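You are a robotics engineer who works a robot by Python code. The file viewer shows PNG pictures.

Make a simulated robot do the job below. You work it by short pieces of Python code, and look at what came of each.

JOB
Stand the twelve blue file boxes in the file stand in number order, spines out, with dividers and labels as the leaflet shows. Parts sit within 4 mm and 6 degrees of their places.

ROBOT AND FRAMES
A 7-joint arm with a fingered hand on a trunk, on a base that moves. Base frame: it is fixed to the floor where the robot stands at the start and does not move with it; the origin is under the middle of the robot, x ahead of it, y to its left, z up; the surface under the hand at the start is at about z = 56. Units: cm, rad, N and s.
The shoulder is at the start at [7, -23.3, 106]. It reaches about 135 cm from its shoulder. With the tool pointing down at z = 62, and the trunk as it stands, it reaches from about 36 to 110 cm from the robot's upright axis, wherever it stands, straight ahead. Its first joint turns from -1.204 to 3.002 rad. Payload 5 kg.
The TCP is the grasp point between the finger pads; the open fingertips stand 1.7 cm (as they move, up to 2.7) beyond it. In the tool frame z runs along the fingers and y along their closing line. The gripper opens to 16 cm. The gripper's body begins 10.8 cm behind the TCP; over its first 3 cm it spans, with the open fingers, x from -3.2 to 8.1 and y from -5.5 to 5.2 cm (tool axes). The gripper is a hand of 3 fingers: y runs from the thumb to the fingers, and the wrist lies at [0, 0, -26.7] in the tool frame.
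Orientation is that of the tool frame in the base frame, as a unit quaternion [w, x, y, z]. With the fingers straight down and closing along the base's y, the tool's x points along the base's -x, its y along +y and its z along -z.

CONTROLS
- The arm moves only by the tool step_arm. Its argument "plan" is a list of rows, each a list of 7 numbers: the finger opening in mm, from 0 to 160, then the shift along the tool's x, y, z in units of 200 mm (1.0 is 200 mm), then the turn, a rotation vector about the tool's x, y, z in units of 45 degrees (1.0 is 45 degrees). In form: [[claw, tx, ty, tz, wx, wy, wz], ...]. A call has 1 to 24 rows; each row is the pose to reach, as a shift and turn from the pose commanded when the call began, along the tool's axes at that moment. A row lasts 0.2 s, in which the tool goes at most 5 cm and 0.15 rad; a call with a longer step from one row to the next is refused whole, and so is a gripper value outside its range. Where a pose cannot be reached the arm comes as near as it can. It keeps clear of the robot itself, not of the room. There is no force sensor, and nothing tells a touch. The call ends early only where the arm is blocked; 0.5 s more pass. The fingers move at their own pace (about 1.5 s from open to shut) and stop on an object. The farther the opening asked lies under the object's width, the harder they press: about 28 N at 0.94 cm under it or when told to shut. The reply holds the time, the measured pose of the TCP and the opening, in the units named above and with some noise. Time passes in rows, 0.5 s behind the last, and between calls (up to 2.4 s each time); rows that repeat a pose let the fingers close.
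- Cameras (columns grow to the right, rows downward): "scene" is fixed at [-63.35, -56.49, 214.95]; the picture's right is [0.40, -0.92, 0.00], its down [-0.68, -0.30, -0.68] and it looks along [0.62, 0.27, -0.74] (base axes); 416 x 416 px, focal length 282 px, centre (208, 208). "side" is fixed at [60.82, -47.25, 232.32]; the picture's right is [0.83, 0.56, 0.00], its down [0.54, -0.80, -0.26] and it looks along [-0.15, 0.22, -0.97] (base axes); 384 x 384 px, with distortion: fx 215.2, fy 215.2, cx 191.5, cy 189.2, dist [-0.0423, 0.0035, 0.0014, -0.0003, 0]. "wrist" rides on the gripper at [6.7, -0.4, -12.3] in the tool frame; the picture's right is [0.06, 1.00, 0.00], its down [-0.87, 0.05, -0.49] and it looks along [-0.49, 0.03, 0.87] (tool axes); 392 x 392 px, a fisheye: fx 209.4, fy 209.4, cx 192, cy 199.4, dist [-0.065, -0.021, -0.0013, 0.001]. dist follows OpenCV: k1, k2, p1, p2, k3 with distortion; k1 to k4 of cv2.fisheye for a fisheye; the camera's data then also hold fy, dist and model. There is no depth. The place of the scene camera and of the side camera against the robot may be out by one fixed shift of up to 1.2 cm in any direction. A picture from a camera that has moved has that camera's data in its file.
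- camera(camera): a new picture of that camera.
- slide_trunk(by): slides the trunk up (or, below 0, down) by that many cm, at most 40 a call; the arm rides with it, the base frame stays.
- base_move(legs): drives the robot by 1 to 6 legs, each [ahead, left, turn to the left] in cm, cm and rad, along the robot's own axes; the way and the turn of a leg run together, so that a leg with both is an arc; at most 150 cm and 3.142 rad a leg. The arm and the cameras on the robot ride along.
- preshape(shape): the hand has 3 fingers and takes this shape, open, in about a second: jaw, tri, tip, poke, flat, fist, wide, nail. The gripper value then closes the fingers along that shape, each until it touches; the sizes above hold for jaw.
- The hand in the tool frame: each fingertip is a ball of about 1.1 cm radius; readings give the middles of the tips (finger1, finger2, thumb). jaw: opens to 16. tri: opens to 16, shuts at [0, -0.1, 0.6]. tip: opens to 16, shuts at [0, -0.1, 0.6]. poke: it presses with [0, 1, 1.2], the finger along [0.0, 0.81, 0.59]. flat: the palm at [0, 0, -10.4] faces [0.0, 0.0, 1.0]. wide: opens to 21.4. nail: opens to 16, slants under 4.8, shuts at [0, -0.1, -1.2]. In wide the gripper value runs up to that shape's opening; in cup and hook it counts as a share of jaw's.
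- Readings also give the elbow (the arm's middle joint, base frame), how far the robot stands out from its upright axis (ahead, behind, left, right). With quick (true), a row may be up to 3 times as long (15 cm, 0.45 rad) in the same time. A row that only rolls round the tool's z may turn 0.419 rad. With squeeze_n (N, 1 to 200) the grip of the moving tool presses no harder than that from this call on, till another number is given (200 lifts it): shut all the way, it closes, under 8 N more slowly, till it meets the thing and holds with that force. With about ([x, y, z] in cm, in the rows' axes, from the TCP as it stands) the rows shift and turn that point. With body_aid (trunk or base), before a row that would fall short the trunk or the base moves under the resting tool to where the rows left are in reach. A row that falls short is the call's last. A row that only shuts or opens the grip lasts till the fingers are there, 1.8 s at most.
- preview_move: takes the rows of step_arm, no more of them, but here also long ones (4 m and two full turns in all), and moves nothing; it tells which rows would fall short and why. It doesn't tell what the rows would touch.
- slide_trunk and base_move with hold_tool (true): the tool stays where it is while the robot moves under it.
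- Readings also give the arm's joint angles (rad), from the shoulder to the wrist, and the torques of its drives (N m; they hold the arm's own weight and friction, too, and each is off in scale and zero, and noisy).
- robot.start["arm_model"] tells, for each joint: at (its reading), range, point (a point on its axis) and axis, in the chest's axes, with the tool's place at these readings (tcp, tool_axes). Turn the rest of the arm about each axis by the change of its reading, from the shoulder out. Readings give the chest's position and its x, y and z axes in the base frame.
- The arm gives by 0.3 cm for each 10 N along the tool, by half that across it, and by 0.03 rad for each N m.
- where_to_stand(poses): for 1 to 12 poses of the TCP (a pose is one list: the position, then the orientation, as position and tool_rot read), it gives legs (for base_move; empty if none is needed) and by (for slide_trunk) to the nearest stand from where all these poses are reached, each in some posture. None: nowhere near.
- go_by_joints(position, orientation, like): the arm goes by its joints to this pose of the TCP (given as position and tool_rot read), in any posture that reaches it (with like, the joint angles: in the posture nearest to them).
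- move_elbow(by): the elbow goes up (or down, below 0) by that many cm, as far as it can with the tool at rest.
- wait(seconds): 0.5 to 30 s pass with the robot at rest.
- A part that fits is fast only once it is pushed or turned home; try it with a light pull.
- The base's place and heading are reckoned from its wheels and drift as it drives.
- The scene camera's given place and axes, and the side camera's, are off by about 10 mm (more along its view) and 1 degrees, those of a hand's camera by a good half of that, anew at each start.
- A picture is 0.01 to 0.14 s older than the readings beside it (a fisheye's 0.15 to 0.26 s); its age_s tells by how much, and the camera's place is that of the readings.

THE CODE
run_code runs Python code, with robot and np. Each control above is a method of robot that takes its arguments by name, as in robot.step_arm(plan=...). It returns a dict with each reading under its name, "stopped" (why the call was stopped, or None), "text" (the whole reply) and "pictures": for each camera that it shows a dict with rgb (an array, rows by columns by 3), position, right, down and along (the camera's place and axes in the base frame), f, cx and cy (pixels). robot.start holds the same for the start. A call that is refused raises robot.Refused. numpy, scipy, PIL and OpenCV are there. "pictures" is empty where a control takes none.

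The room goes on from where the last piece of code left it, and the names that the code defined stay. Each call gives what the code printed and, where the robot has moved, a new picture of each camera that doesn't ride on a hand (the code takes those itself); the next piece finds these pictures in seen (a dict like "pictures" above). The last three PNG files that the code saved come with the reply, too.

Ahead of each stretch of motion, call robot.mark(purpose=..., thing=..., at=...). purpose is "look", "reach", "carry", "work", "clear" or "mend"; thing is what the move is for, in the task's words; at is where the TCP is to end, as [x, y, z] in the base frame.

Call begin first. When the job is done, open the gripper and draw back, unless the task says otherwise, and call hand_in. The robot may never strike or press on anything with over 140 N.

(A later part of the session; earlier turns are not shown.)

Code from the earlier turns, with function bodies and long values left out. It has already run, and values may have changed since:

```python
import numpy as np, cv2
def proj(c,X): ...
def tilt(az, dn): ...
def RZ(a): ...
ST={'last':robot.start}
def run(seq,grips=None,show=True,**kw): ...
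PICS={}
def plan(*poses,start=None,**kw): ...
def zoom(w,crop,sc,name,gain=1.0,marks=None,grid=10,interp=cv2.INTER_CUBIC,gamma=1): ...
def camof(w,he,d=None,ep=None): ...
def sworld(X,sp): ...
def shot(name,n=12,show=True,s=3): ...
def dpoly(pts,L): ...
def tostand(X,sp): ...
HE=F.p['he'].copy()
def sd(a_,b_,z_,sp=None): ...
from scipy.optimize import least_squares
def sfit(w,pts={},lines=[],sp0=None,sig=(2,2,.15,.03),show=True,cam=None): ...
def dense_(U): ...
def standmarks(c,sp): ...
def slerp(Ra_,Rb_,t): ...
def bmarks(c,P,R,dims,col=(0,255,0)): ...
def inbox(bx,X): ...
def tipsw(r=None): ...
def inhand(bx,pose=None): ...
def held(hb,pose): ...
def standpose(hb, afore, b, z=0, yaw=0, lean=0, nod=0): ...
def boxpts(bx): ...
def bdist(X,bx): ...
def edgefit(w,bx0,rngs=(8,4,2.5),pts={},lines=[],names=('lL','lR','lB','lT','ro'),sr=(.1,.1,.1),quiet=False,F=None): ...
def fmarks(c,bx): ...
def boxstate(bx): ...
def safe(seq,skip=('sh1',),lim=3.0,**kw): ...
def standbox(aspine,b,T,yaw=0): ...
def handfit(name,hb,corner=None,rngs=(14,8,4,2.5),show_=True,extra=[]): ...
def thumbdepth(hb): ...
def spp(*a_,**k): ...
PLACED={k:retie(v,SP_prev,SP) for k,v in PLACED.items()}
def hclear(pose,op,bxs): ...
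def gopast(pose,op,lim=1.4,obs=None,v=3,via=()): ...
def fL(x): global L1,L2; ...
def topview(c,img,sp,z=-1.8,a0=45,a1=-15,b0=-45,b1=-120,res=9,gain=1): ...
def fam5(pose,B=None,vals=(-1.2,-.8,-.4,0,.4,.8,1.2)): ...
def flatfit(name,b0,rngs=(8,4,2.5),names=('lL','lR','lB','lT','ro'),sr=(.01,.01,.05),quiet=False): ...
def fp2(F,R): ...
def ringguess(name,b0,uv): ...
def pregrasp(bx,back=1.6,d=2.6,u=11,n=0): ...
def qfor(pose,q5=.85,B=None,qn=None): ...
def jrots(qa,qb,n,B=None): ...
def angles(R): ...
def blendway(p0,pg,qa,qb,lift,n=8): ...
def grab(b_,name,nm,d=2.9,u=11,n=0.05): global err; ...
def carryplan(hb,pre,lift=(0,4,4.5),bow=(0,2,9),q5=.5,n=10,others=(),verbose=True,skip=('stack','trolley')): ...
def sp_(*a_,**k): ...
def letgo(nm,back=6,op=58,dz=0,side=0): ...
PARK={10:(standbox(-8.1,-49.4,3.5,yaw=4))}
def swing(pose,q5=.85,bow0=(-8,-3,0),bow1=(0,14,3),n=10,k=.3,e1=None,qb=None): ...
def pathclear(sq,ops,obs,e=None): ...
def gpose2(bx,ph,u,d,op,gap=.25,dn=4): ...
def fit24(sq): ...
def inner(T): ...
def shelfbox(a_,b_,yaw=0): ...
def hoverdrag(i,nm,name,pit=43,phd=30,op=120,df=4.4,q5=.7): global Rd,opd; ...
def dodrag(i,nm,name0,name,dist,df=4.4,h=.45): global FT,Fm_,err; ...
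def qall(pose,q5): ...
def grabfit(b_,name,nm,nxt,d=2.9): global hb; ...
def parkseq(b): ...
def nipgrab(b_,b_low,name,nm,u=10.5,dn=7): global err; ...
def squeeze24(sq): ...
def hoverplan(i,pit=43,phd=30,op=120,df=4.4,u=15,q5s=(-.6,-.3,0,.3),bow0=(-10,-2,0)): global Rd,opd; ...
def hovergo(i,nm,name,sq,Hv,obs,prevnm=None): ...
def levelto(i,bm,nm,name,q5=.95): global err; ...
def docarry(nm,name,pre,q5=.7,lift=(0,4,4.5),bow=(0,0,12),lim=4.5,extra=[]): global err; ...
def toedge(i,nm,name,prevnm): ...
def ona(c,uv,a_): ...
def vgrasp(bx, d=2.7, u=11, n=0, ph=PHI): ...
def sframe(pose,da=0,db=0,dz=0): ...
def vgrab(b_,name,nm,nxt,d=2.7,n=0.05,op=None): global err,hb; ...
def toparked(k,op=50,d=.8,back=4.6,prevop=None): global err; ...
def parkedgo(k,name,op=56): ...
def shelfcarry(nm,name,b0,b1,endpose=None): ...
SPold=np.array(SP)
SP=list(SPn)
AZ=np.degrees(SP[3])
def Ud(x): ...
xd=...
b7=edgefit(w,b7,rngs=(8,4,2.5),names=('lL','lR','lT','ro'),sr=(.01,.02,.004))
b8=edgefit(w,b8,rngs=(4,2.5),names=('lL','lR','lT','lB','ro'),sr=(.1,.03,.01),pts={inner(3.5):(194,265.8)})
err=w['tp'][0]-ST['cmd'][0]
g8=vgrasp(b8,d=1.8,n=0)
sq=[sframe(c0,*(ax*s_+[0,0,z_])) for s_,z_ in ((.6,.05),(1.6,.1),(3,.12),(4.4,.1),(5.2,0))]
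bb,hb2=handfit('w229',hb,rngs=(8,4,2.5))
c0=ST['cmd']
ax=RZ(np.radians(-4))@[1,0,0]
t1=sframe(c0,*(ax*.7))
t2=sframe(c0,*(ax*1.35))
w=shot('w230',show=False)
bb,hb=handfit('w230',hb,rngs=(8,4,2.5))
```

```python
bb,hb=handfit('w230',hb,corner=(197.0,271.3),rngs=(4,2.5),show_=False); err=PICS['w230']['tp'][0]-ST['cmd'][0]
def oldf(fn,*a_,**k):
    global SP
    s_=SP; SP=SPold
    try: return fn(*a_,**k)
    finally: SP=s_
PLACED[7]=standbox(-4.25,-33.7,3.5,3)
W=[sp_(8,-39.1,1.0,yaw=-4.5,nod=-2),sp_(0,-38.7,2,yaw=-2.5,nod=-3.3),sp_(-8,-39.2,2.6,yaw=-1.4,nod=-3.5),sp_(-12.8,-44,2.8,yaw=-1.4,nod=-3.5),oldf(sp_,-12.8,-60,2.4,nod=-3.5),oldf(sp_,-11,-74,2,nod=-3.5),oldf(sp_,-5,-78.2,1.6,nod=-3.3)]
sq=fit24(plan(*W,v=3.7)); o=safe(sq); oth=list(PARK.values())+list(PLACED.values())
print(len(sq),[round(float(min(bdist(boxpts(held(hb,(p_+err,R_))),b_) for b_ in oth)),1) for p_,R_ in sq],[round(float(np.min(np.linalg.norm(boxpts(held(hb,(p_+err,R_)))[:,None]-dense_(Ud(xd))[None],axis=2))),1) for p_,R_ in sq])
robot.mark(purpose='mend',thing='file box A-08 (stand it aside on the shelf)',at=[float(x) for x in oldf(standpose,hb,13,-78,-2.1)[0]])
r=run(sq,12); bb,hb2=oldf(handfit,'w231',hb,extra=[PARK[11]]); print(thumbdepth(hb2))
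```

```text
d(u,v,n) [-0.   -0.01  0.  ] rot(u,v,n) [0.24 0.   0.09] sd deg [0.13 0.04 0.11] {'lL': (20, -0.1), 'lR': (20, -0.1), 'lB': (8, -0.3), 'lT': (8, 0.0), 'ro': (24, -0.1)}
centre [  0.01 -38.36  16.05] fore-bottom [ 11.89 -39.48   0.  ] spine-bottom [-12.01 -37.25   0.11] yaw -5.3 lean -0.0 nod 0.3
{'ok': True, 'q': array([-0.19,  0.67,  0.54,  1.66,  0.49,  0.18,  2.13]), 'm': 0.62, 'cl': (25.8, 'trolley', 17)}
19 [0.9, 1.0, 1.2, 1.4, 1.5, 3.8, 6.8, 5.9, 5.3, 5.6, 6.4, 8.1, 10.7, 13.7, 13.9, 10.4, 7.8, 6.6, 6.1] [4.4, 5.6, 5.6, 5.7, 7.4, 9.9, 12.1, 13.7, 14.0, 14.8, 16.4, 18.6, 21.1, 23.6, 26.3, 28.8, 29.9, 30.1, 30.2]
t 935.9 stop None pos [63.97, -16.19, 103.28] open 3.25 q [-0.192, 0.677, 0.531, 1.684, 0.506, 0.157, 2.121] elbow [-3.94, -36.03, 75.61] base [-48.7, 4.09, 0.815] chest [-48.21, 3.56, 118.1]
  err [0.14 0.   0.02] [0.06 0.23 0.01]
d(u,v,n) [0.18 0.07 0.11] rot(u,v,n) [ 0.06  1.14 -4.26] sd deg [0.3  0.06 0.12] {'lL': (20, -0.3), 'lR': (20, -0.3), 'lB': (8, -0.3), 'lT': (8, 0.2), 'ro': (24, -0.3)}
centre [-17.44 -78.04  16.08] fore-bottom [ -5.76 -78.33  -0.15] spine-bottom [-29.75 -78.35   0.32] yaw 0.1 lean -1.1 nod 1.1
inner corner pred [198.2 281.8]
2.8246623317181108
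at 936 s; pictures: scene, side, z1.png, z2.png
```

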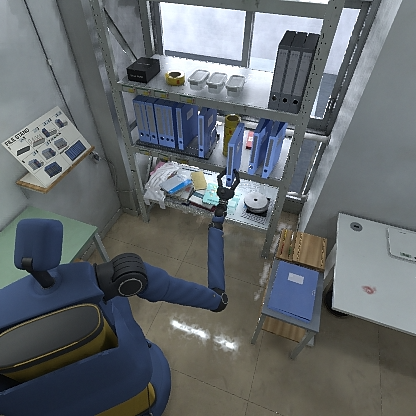

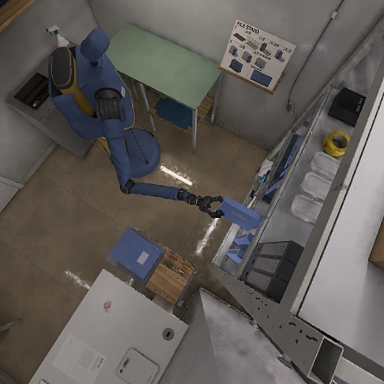

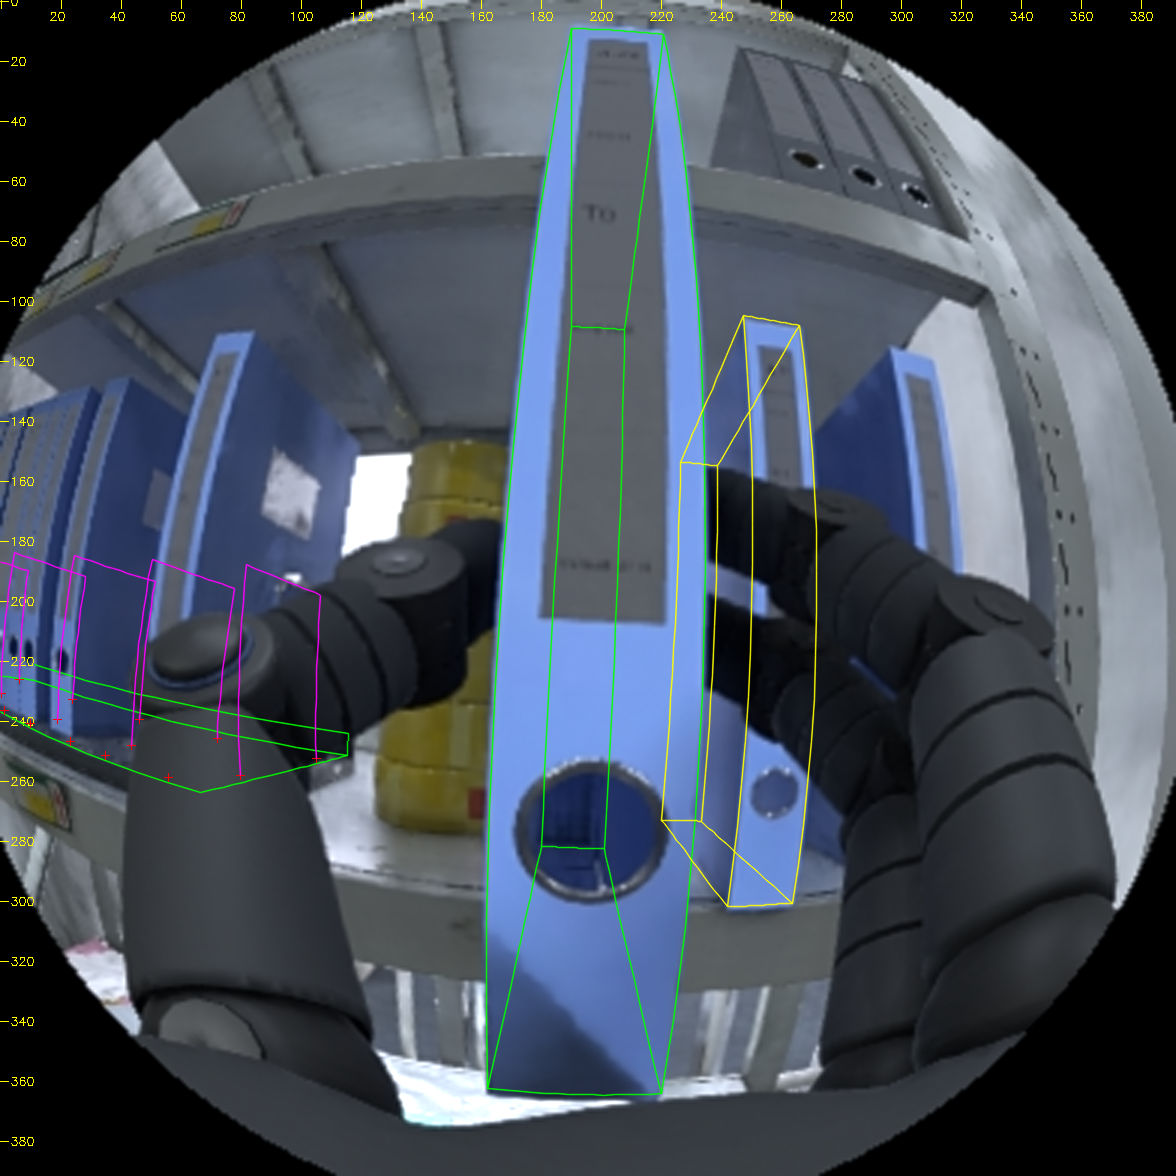

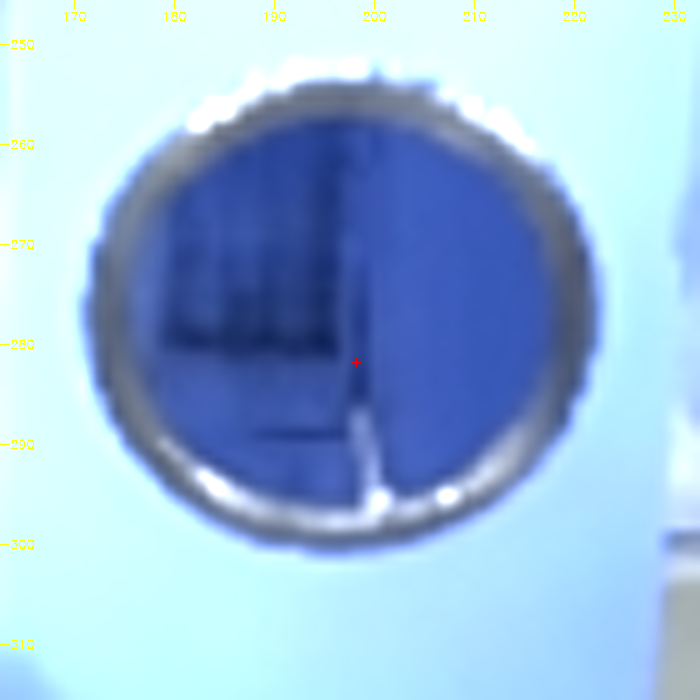

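```python
bb,hb=oldf(handfit,'w231',hb2,corner=(196.4,281.3),rngs=(4,2.5),show_=False); err=PICS['w231']['tp'][0]-ST['cmd'][0]
sq=oldf(parkseq,-78.0); sq=plan(oldf(sp_,8.5,-78,-.7,nod=.3),oldf(sp_,12.8,-78,-1.5,nod=.7),oldf(sp_,13,-78,-2.25,nod=.8),v=3.5); safe(sq)
r=run(sq,12); bb,hb2=oldf(handfit,'w232',hb,show_=False); PARK[8]=bb
```

```text
d(u,v,n) [-0.   -0.01  0.  ] rot(u,v,n) [0.73 0.01 0.07] sd deg [0.13 0.05 0.09] {'lL': (20, -0.3), 'lR': (20, -0.3), 'lB': (8, -0.4), 'lT': (8, 0.1), 'ro': (24, -0.3)}
centre [-17.44 -77.89  16.09] fore-bottom [ -5.74 -78.02  -0.13] spine-bottom [-29.73 -78.36   0.32] yaw 0.8 lean -1.1 nod 1.1
{'ok': True, 'q': array([0.26, 0.76, 0.36, 1.09, 0.42, 0.41, 2.16]), 'm': 0.85, 'cl': (16.7, 'tape', 6)}
t 937.7 stop None pos [82.42, -14.8, 101.07] open 3.25 q [0.244, 0.761, 0.346, 1.136, 0.445, 0.379, 2.162] elbow [10.61, -24.59, 80.34] base [-48.7, 4.09, 0.815] chest [-48.04, 3.56, 118.01]
  err [-0.04 -0.09  0.03] [ 0.07 -0.11 -0.02]
d(u,v,n) [ 0.01  0.   -0.  ] rot(u,v,n) [ 0.09  0.02 -0.19] sd deg [0.31 0.06 0.13] {'lL': (20, -0.4), 'lR': (20, -0.4), 'lB': (8, -0.5), 'lT': (8, 0.2), 'ro': (24, -0.3)}
centre [  1.06 -78.03  14.  ] fore-bottom [ 12.8  -78.01  -2.19] spine-bottom [-11.19 -78.06  -1.81] yaw 0.1 lean -0.0 nod 0.9
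at 938 s; pictures: scene, side
```

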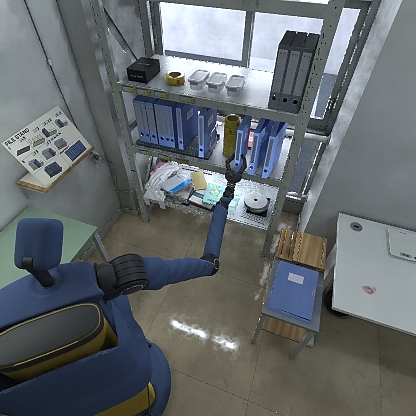

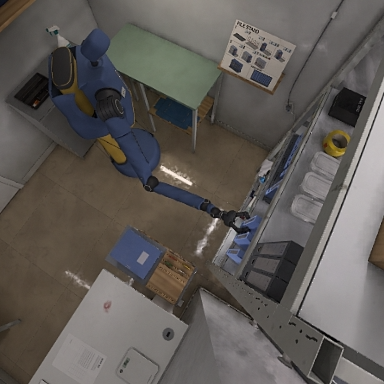

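```python
c0=ST['cmd']; Rv=tilt(AZ,-32); tgt=(sd(-13.5,-44,10.3,SP),Rv)
W=[sframe(c0,-4.5,.2),(sd(-17,-71,9.5,SP),slerp(c0[1],Rv,.4)),(sd(-16.5,-55,10,SP),slerp(c0[1],Rv,.8)),tgt]
sq=[c0]+plan(*W); ops=list(np.interp(np.arange(len(sq)),[0,3,8],[52,52,130])); safe(sq); pathclear(sq,ops,list(PARK.values())+list(PLACED.values()),np.zeros(3))
robot.mark(purpose='mend',thing='divider 4 (knocked out of its front hole)',at=[float(x) for x in tgt[0]])
r=run(sq,ops); w=shot('w233',show=False); c=camof(w,HE)
zoom(w,(60,30,330,330),3.8,'z1.png',marks=[(proj(c,Ud(xd)),(0,255,0))]+standmarks(c,SP),gain=1.4,grid=20)
zoom(w,(150,145,235,290),8,'z2.png',gain=1.4,grid=5)
```

```text
{'ok': True, 'q': array([0.46, 0.51, 0.09, 1.32, 0.54, 0.11, 1.82]), 'm': 0.83, 'cl': (16.7, 'tape', 0)}
hand clear [0.5, 1.0, 0.7, 1.7, 4.2, 7.5, 7.5, 7.3, 6.3, 4.2, 3.5]
t 941.2 stop None pos [76.2, 18.08, 102.47] open 12.99 q [0.459, 0.513, 0.066, 1.34, 0.559, 0.096, 1.813] elbow [10.31, -7.79, 76.19] base [-48.7, 4.09, 0.815] chest [-48.09, 3.8, 118.06]
  err [0.06 0.04 0.2 ] [ 0.29 -0.13 -0.13]
at 941 s; pictures: scene, side, z1.png, z2.png
```

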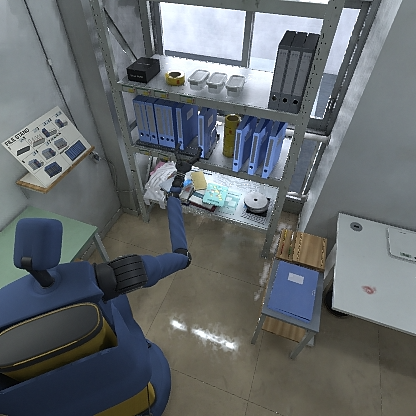

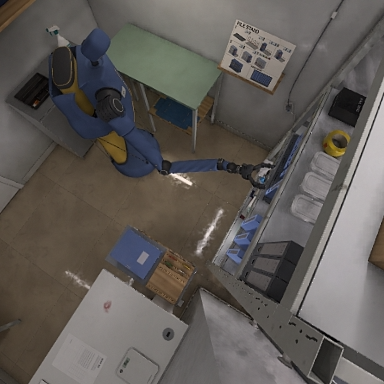

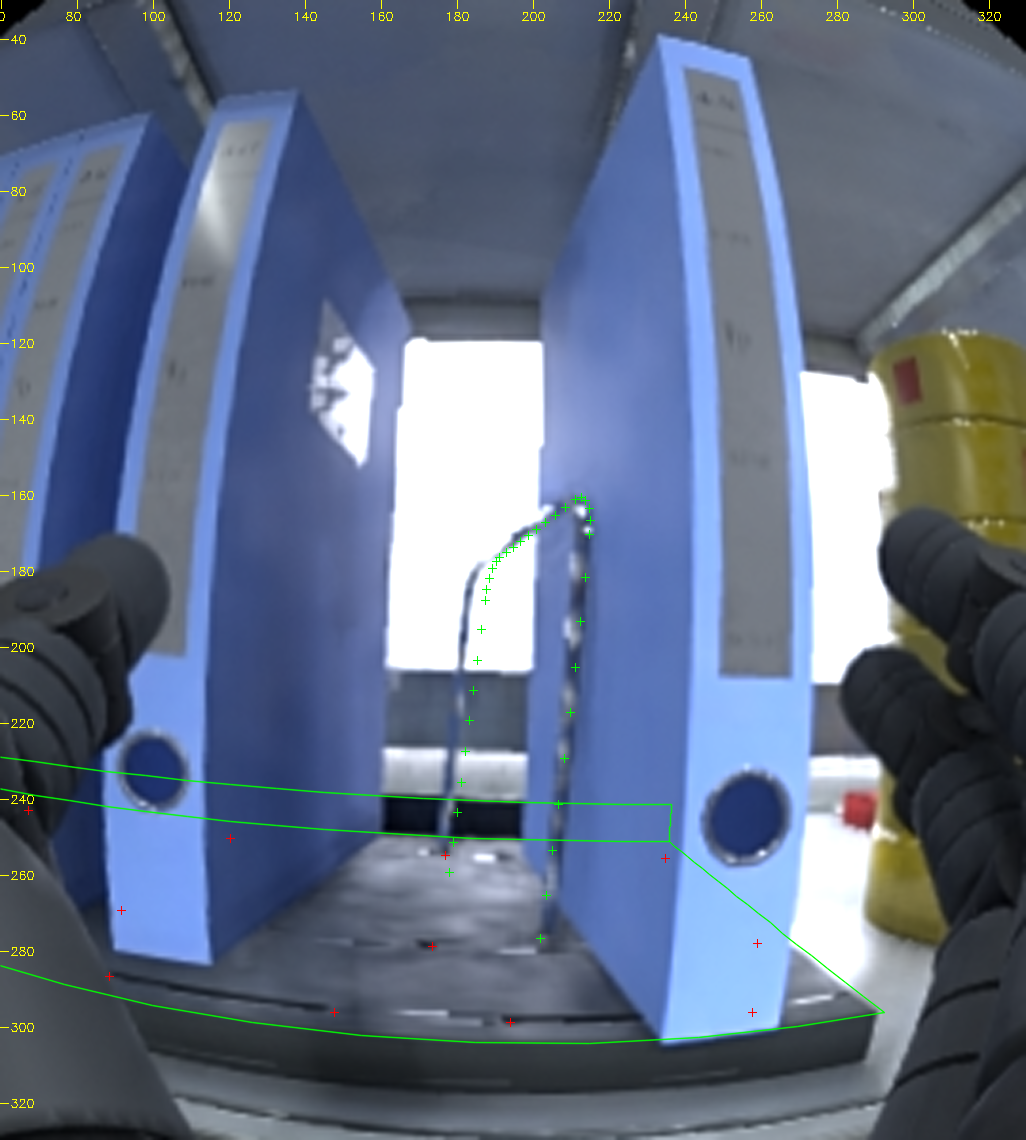

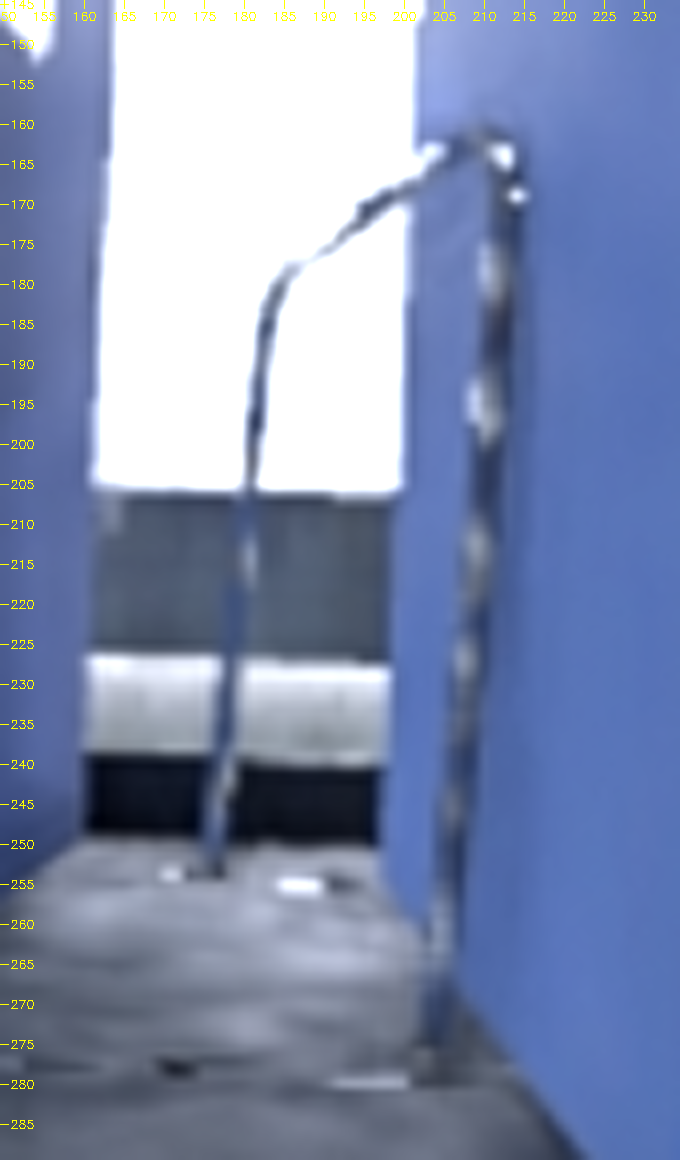

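```python
zoom(w,(80,240,300,320),5.4,'z1.png',gain=2.0,grid=10,marks=standmarks(c,SP)[-1:])
wp=np.array([(204,272),(204.8,258),(206,245),(207.6,227),(209,213),(210.3,197),(211.6,180),(212.6,170),(209.5,161.8),(202,166.3),(196,170.7),(191,174.8),(185,178.5),(182.7,185),(181.3,198),(180.2,210),(178.6,225),(177.3,240),(176.3,251)])
def divfit(w,wp,foot,x0,sp=None,onplate=True):
    c=camof(w,HE)
    def f(x):
        U=Ud(x); P=proj(c,dense_(U)); out=[dpoly(wp,P)/.6]
        if foot is not None: out.append((P[0]-foot)/1.0)
        if onplate: out.append([(x[2]-0.0)/.15])
        T=tostand(U[[-2,-1]],SP); h=T[1]+(T[0]-T[1])*(0-T[1,2])/(T[0,2]-T[1,2]); out.append((h[:2]-[15,-42])/.15)
        return np.concatenate(out)
    o=least_squares(f,x0); U=tostand(Ud(o.x),SP); print(o.cost.round(1),'lean,tilt,yaw',np.degrees(o.x[3:]).round(1),'front foot',U[0].round(2),'front top',U[14].round(1),'back top',U[23].round(1),'back foot',U[-1].round(2)); return o.x
xd=divfit(w,wp,(203.6,278),xd)
```

```text
2.0 lean,tilt,yaw [ 4.8  5.7 16.1] front foot [  0.54 -46.04   0.01] front top [  4.5 -46.4  16.7] back top [ 15.  -43.2  15.6] back foot [ 14.84 -41.78  -1.48]
at 941 s; pictures: z1.png
```

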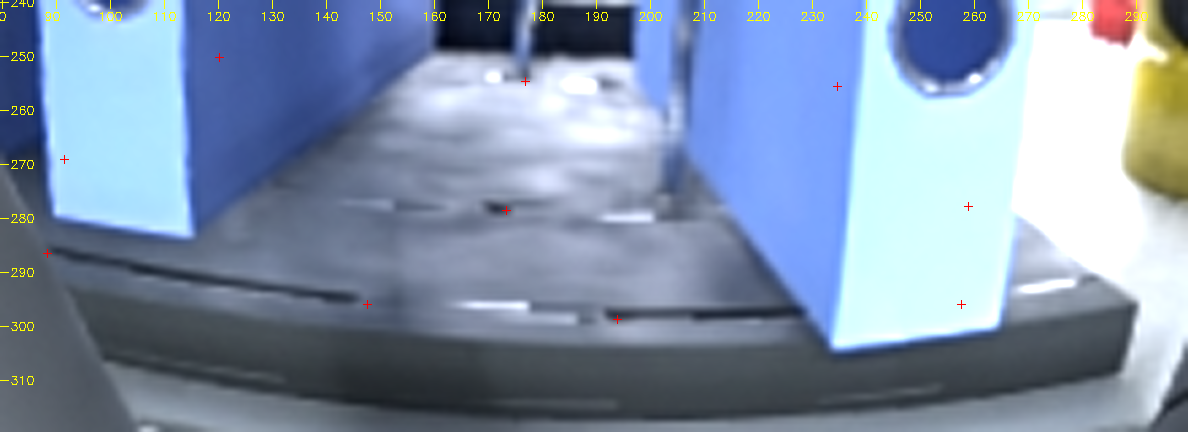

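```python
SPn=sfit(w,pts={'hF3':(171.6,278.1),'hB3':(175.6,253.8),'sL3':(192,297.8),'sR2':(146,295.2),'sL2':(88.6,285.8),'cRT':(290,295.5)},lines=[(([19.95,-36,2.3],[19.95,-49,2.3]),[(163,238.8),(193,240.2)]),(([19.95,-36,0],[19.95,-49,0]),[(163,249.2),(193,250.4)])],sp0=SP,sig=(2,2,.15,.05))
print(tostand(sworld([[0,0,0],[0,-54,0]],SPn),SPold).round(2))
SP=list(SPn); AZ=np.degrees(SP[3]); xd=divfit(w,wp,(203.6,278),xd)
b10=edgefit(w,standbox(-7.73,-50.54,3.5,6.3),rngs=(10,6,4,2.5),names=('lL','lR','lT','lB','ro'),sr=(.1,.02,.004),lines=[(([-16,-12,-1.75],[16,-12,-1.75]),[(197.2,245),(198.5,215),(200,185),(201.3,150),(202,125)])]); boxstate(b10)
b7=edgefit(w,PLACED[7],rngs=(10,6,4,2.5),names=('lL','lR','lT','lB','ro'),sr=(.01,.03,.004)); boxstate(b7)
zoom(w,(60,30,330,330),3.8,'z1.png',marks=[(proj(c,Ud(xd)),(0,255,0))]+bmarks(c,*b10,col=(255,255,0))+bmarks(c,*b7,col=(255,255,0)),gain=1.4,grid=20)
```

```text
sp [85.424, 63.359, 91.938, 0.1] dx [0.214, 0.227, -0.028, 0.002] sd [0.088, 0.03, 0.03, 0.003] res [ 0.8 -0.1  0.1  1.3  0.2 -0.1  1.  -0.4 -1.7 -0.3 -0.7  0.1 -0.4 -0.4  0.5  0.3]
[[  0.25  -0.38  -0.2 ]
 [  1.73 -54.35  -0.2 ]]
1.6 lean,tilt,yaw [ 4.8  5.4 16.2] front foot [  0.51 -46.25   0.01] front top [  4.3 -46.6  16.7] back top [ 14.8 -43.5  15.7] back foot [ 14.82 -41.98  -1.38]
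d(u,v,n) [ 0.22  0.18 -0.21] rot(u,v,n) [-1.   -0.05 -0.39] sd deg [0.1  0.14 0.27] {'lL': (20, -0.4), 'lR': (20, -0.5), 'lB': (8, -0.1), 'lT': (8, 0.1), 'ro': (14, 0.3)}
centre [  4.06 -49.24  16.13] fore-bottom [ 15.9  -48.13   0.05] spine-bottom [ -8.   -50.35   0.22] yaw 5.3 lean 0.0 nod 0.4
d(u,v,n) [ 0.13 -0.39 -0.45] rot(u,v,n) [ 0.1   0.14 -0.32] sd deg [0.56 0.19 0.38] {'lL': (17, -0.2), 'lR': (20, -0.1), 'lB': (8, -0.0), 'lT': (8, -0.1), 'ro': (18, 0.6)}
centre [  7.89 -32.78  16.09] fore-bottom [ 19.78 -32.2    0.02] spine-bottom [ -4.19 -33.44   0.16] yaw 3.0 lean -0.2 nod 0.3
at 941 s; pictures: z1.png
```

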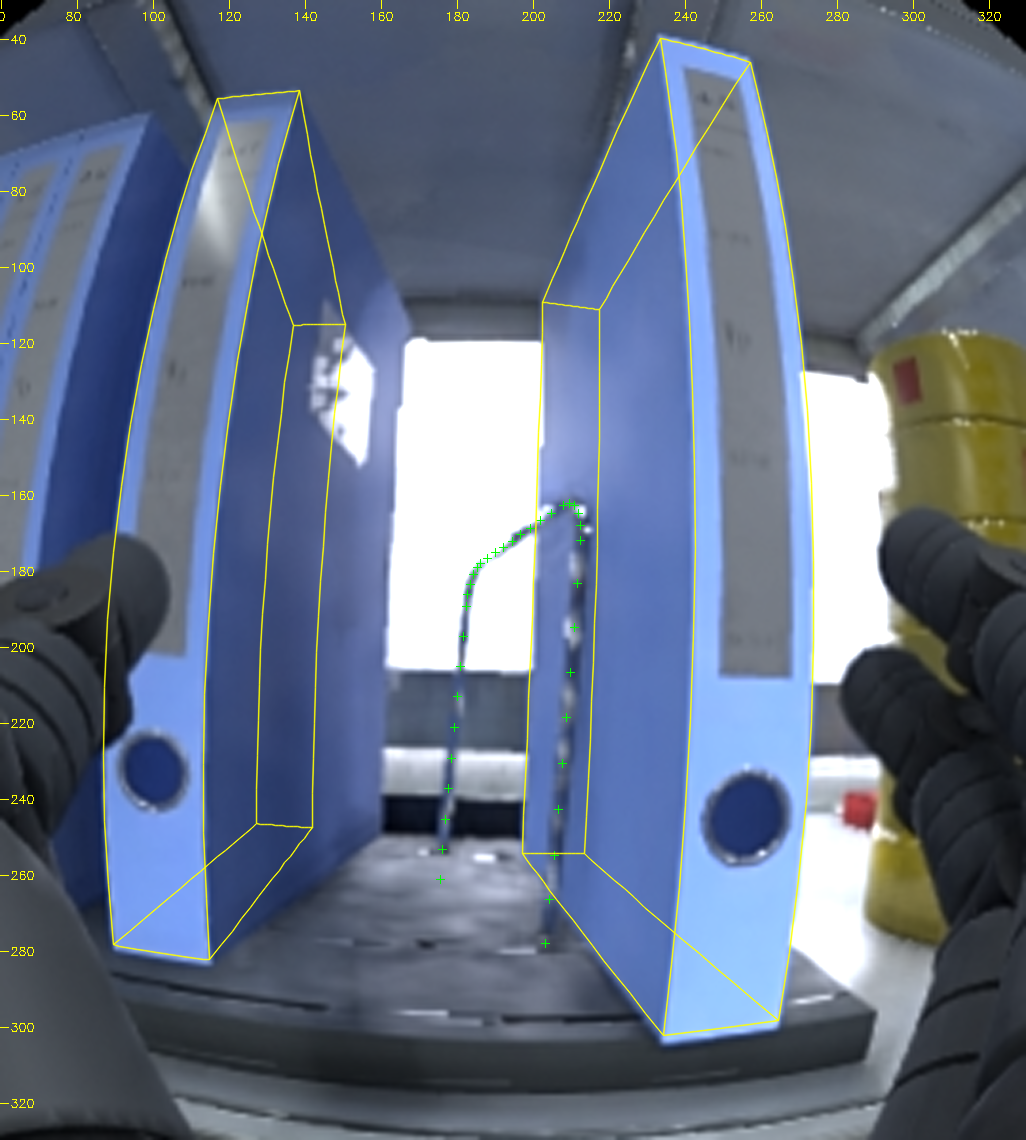

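```python
PARK[10]=b10; PLACED[7]=b7; err=w['tp'][0]-ST['cmd'][0]
pg=vgrasp(standbox(-8.0,-50.35,3.5,3.5),d=.6); c0=(ST['cmd'][0]+err,ST['cmd'][1])
Wy=[(sframe(c0,-.2,-2.2)[0],slerp(c0[1],pg[1],.3)),(sframe(c0,0,-4.7,.1)[0],slerp(c0[1],pg[1],.6)),(sframe(pg,-3.6,.2)[0],slerp(c0[1],pg[1],.9)),sframe(pg,-1.8,0),pg]
sq=[(p_-err,R_) for p_,R_ in Wy]; ops=[110,90,70,58,56]; safe(sq); pathclear(sq,ops,[b10,b7],err); pathclear(sq,[130,110,90,70,60],[b10,b7],err)
robot.mark(purpose='mend',thing='file box A-10 (to push the divider back with)',at=[float(x) for x in pg[0]])
r=run(sq,ops); w=shot('w234',show=False); c=camof(w,HE)
b10=edgefit(w,b10,rngs=(8,4,2.5),names=('lL','lR','lT','lB','ro'),sr=(.003,.02,.004)); boxstate(b10); print(inbox(b10,tipsw()).tolist())
zoom(w,(0,0,392,392),3,'z1.png',marks=fmarks(c,b10)+bmarks(c,*b10)+standmarks(c,SP)+[(proj(c,Ud(xd)),(255,0,255))],gain=1.3,grid=20)
```

```text
{'ok': True, 'q': array([0.52, 0.59, 0.12, 1.12, 0.43, 0.28, 1.95]), 'm': 0.94, 'cl': (17.8, 'tape', 4)}
hand clear [3.8, 4.0, 2.3, 1.2, 1.2]
hand clear [4.1, 4.5, 3.1, 1.8, 1.4]
t 942.7 stop None pos [82.98, 12.49, 102.41] open 6.23 q [0.517, 0.6, 0.087, 1.14, 0.466, 0.26, 1.969] elbow [14.02, -10.27, 79.66] base [-48.7, 4.09, 0.815] chest [-47.94, 3.83, 118.1]
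  err [ 0.32  0.05 -0.04] [ 0.2  -0.    0.09]
d(u,v,n) [-0.08  0.18  0.17] rot(u,v,n) [0.05 0.08 0.05] sd deg [0.18 0.06 0.13] {'lL': (20, -0.3), 'lR': (20, -0.3), 'lB': (8, -0.4), 'lT': (8, 0.2), 'ro': (24, -0.4)}
centre [  3.88 -49.41  16.06] fore-bottom [ 15.74 -48.31  -0.01] spine-bottom [ -8.16 -50.55   0.13] yaw 5.3 lean -0.1 nod 0.3
[[11.9, 0.1, 2.0], [9.5, 1.9, 2.1], [10.6, 1.2, -6.3]]
at 943 s; pictures: scene, side, z1.png
```

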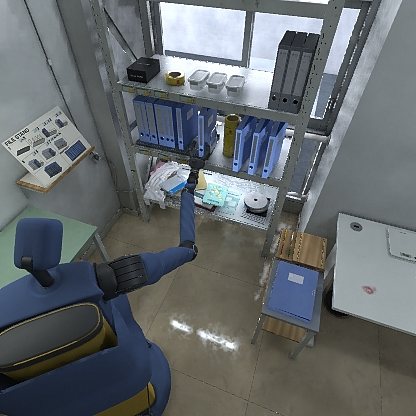

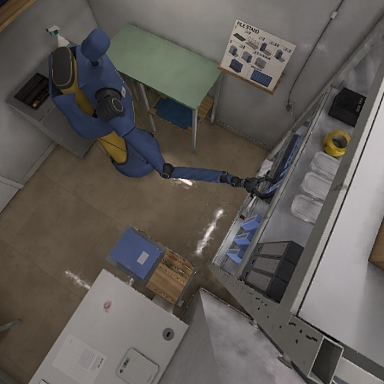

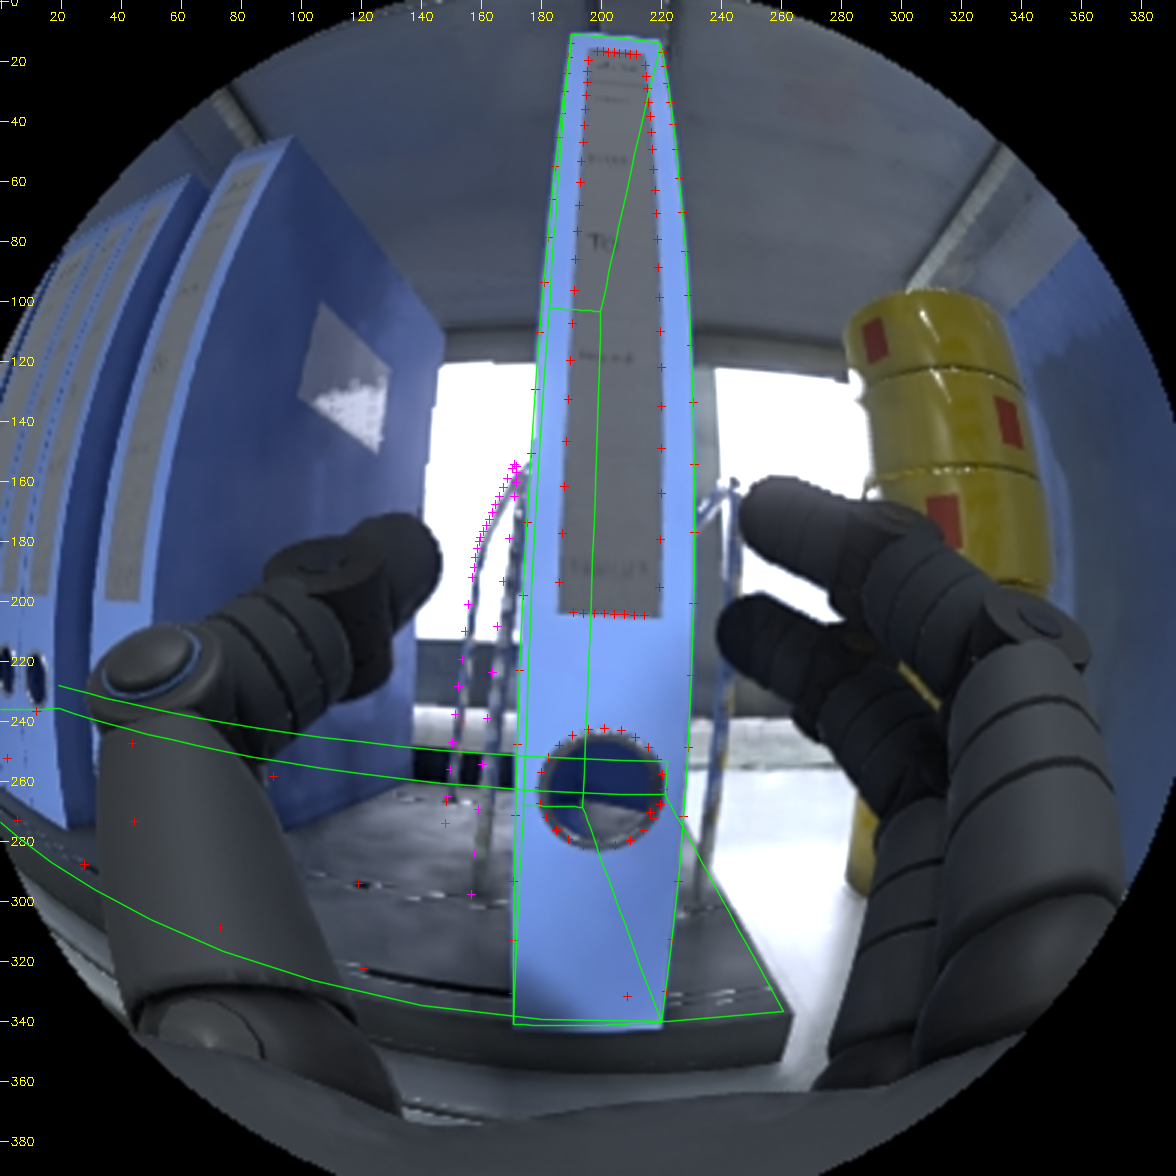

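```python
err=PICS['w234']['tp'][0]-ST['cmd'][0]; g=vgrasp(standbox(-8.16,-50.5,3.5,4.5),d=2.8,n=.05); sq=plan((g[0]-err*.5,g[1]),v=1.2); safe(sq)
r=run(sq+[sq[-1]],[56]*len(sq)+[12]); w=shot('w235',show=False); c=camof(w,HE); hb=inhand(b10,w['tp']); bb,hb=handfit('w235',hb,rngs=(6,4,2.5)); print(thumbdepth(hb))
zoom(w,(100,140,290,350),5,'z3.png',gain=1.8,grid=10,marks=standmarks(c,SP)[-1:]+[(proj(c,Ud(xd)),(255,0,255))])
```

```text
{'ok': True, 'q': array([0.56, 0.61, 0.09, 1.04, 0.43, 0.31, 2.  ]), 'm': 1.01, 'cl': (16.1, 'tape', 1)}
t 945.1 stop None pos [84.61, 12.66, 102.84] open 3.1 q [0.555, 0.607, 0.086, 1.084, 0.436, 0.284, 1.983] elbow [15.07, -9.42, 81.06] base [-48.69, 4.1, 0.815] chest [-47.95, 3.83, 118.11]
  err [0.07 0.06 0.22] [0.31 0.16 0.06]
d(u,v,n) [-0.07  0.18  0.15] rot(u,v,n) [ 0.11  0.4  -0.06] sd deg [0.32 0.05 0.12] {'lL': (20, -0.2), 'lR': (20, -0.2), 'lB': (8, -0.3), 'lT': (8, 0.2), 'ro': (24, -0.3)}
centre [  3.72 -49.52  15.98] fore-bottom [ 15.57 -48.51  -0.1 ] spine-bottom [ -8.32 -50.79   0.07] yaw 5.5 lean -0.5 nod 0.4
inner corner pred [193.7 272.4]
2.7344863835251516
at 945 s; pictures: scene, side, z1.png, z2.png, z3.png
```

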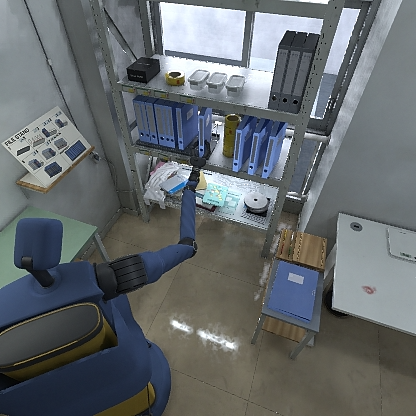

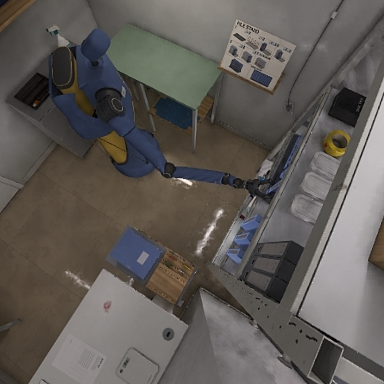

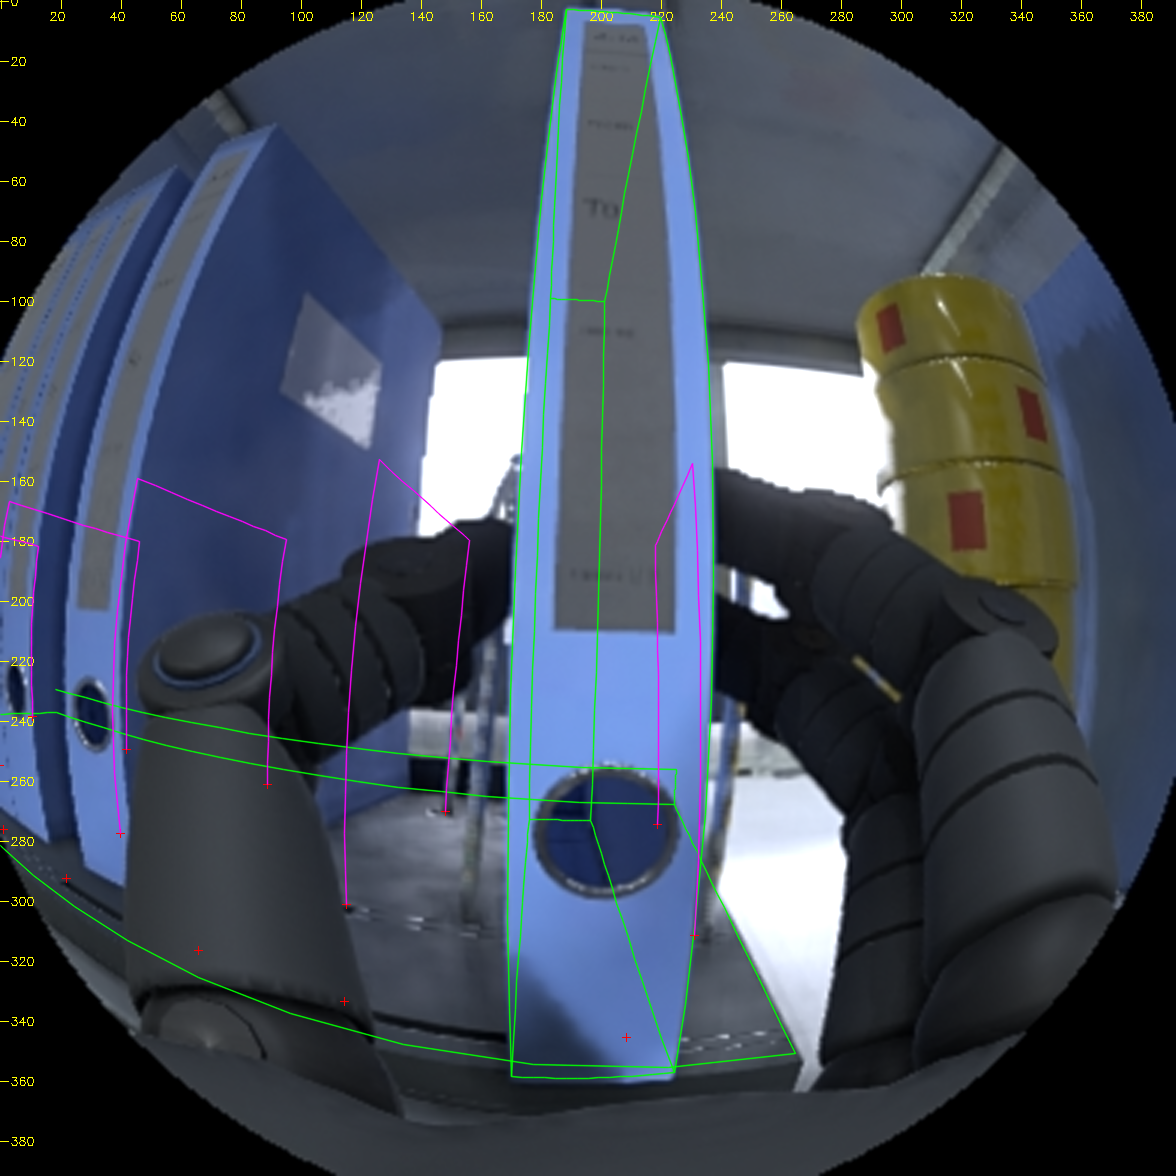

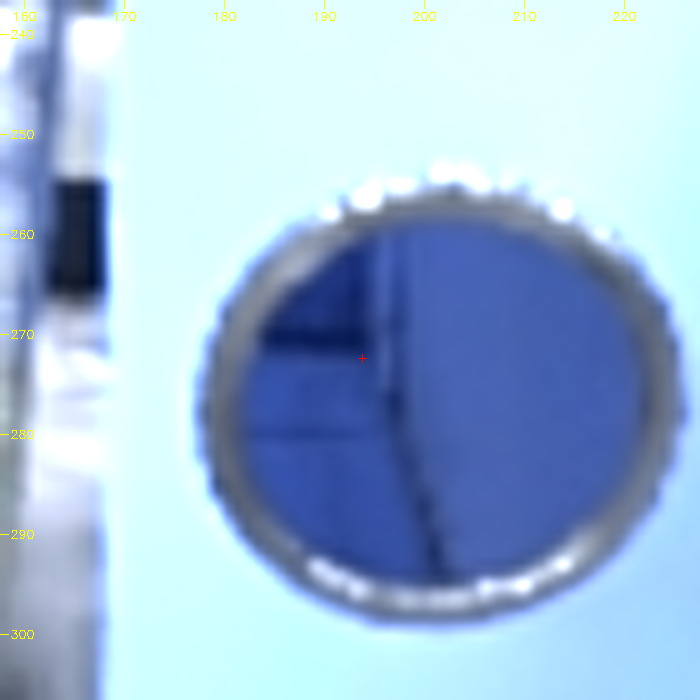

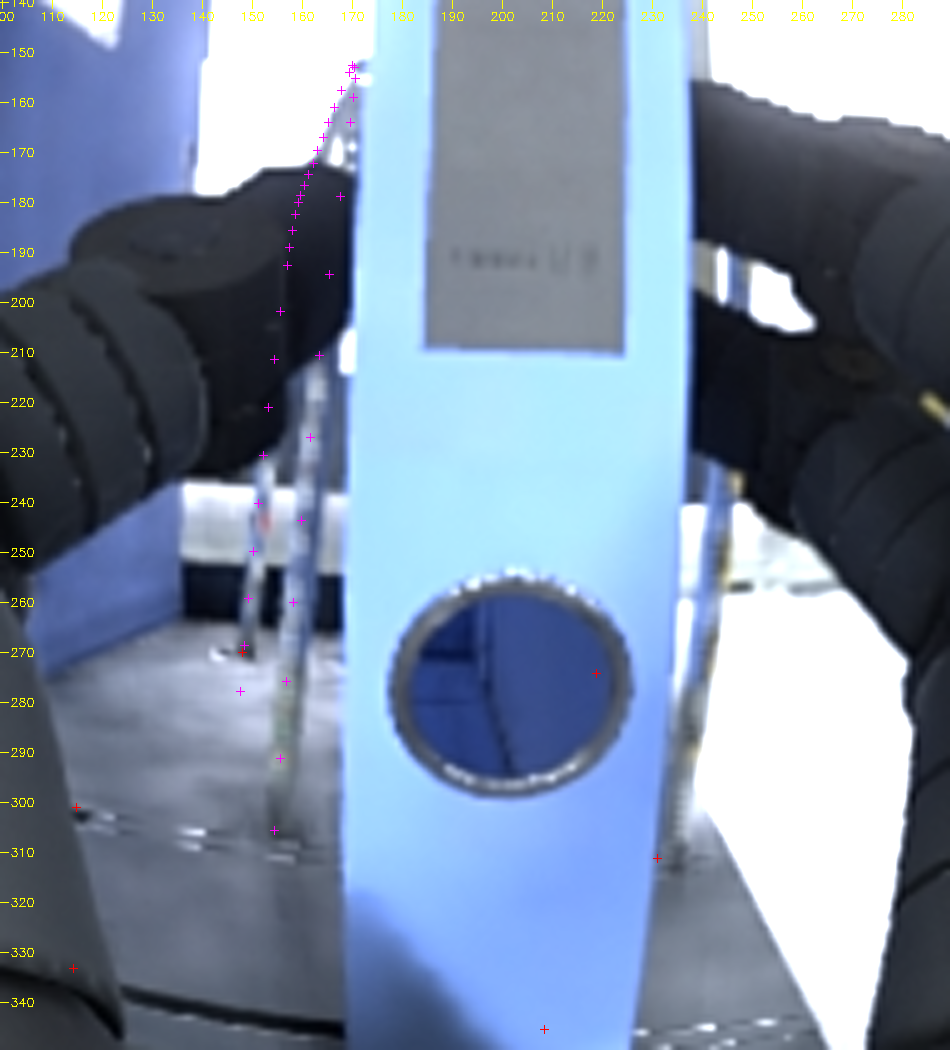

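```python
bb,hb=handfit('w235',hb,corner=(194.2,271.8),rngs=(4,2.5),show_=False); err=PICS['w235']['tp'][0]-ST['cmd'][0]; del PARK[10]
def facep(bf,yaw=-1.5,z=.2,lean=.6,asp=-8.2,nod=-.3):   # left face at b=bf where a=0
    return spp(asp,bf-1.75-(0-asp)*np.tan(np.radians(yaw)),z,yaw=yaw,lean=lean,nod=nod)
W=[facep(-47.8,3.5),facep(-47.0,2),facep(-46.2,.5),facep(-45.4,-.5),facep(-44.6,-1),facep(-43.9,-1.2),facep(-43.3,-1.3)]; safe(W); pathclear(W,33,[PLACED[7]],err)
robot.mark(purpose='mend',thing='divider 4 (swing its front leg back into the hole)',at=[float(x) for x in facep(-42.2)[0]])
r=run(W,12); bb,hb2=handfit('w236',hb,rngs=(6,4,2.5)); w=PICS['w236']; c=camof(w,HE)
zoom(w,(100,230,340,365),5,'z3.png',gain=1.8,grid=10,marks=standmarks(c,SP))
```

```text
d(u,v,n) [-0.   -0.01  0.  ] rot(u,v,n) [-0.16  0.01  0.1 ] sd deg [0.13 0.05 0.11] {'lL': (20, -0.2), 'lR': (20, -0.2), 'lB': (8, -0.4), 'lT': (8, 0.1), 'ro': (24, -0.3)}
centre [  3.73 -49.55  16.  ] fore-bottom [ 15.61 -48.57  -0.06] spine-bottom [ -8.29 -50.79   0.06] yaw 5.3 lean -0.5 nod 0.3
{'ok': True, 'q': array([0.66, 0.51, 0.05, 0.98, 0.55, 0.32, 1.88]), 'm': 0.91, 'cl': (16.6, 'tape', 0)}
hand clear [9.6, 8.7, 7.8, 7.0, 6.3, 5.8, 5.4]
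t 946.9 stop None pos [84.05, 17.87, 102.82] open 3.04 q [0.648, 0.506, 0.059, 1.025, 0.545, 0.3, 1.859] elbow [15.22, -2.19, 81.04] base [-48.69, 4.1, 0.815] chest [-48.09, 3.78, 118.04]
  err [ 0.05 -0.16  0.04] [ 0.02 -0.01 -0.17]
d(u,v,n) [0.05 0.02 0.01] rot(u,v,n) [ 0.14  0.82 -0.56] sd deg [0.33 0.05 0.12] {'lL': (20, -0.2), 'lR': (20, -0.3), 'lB': (8, -0.4), 'lT': (8, 0.2), 'ro': (24, -0.2)}
centre [  3.71 -45.44  16.05] fore-bottom [ 15.63 -45.78  -0.  ] spine-bottom [ -8.36 -45.24   0.11] yaw -1.3 lean -0.2 nod 0.3
inner corner pred [194.7 273.2]
at 947 s; pictures: scene, side, z1.png, z2.png, z3.png
```

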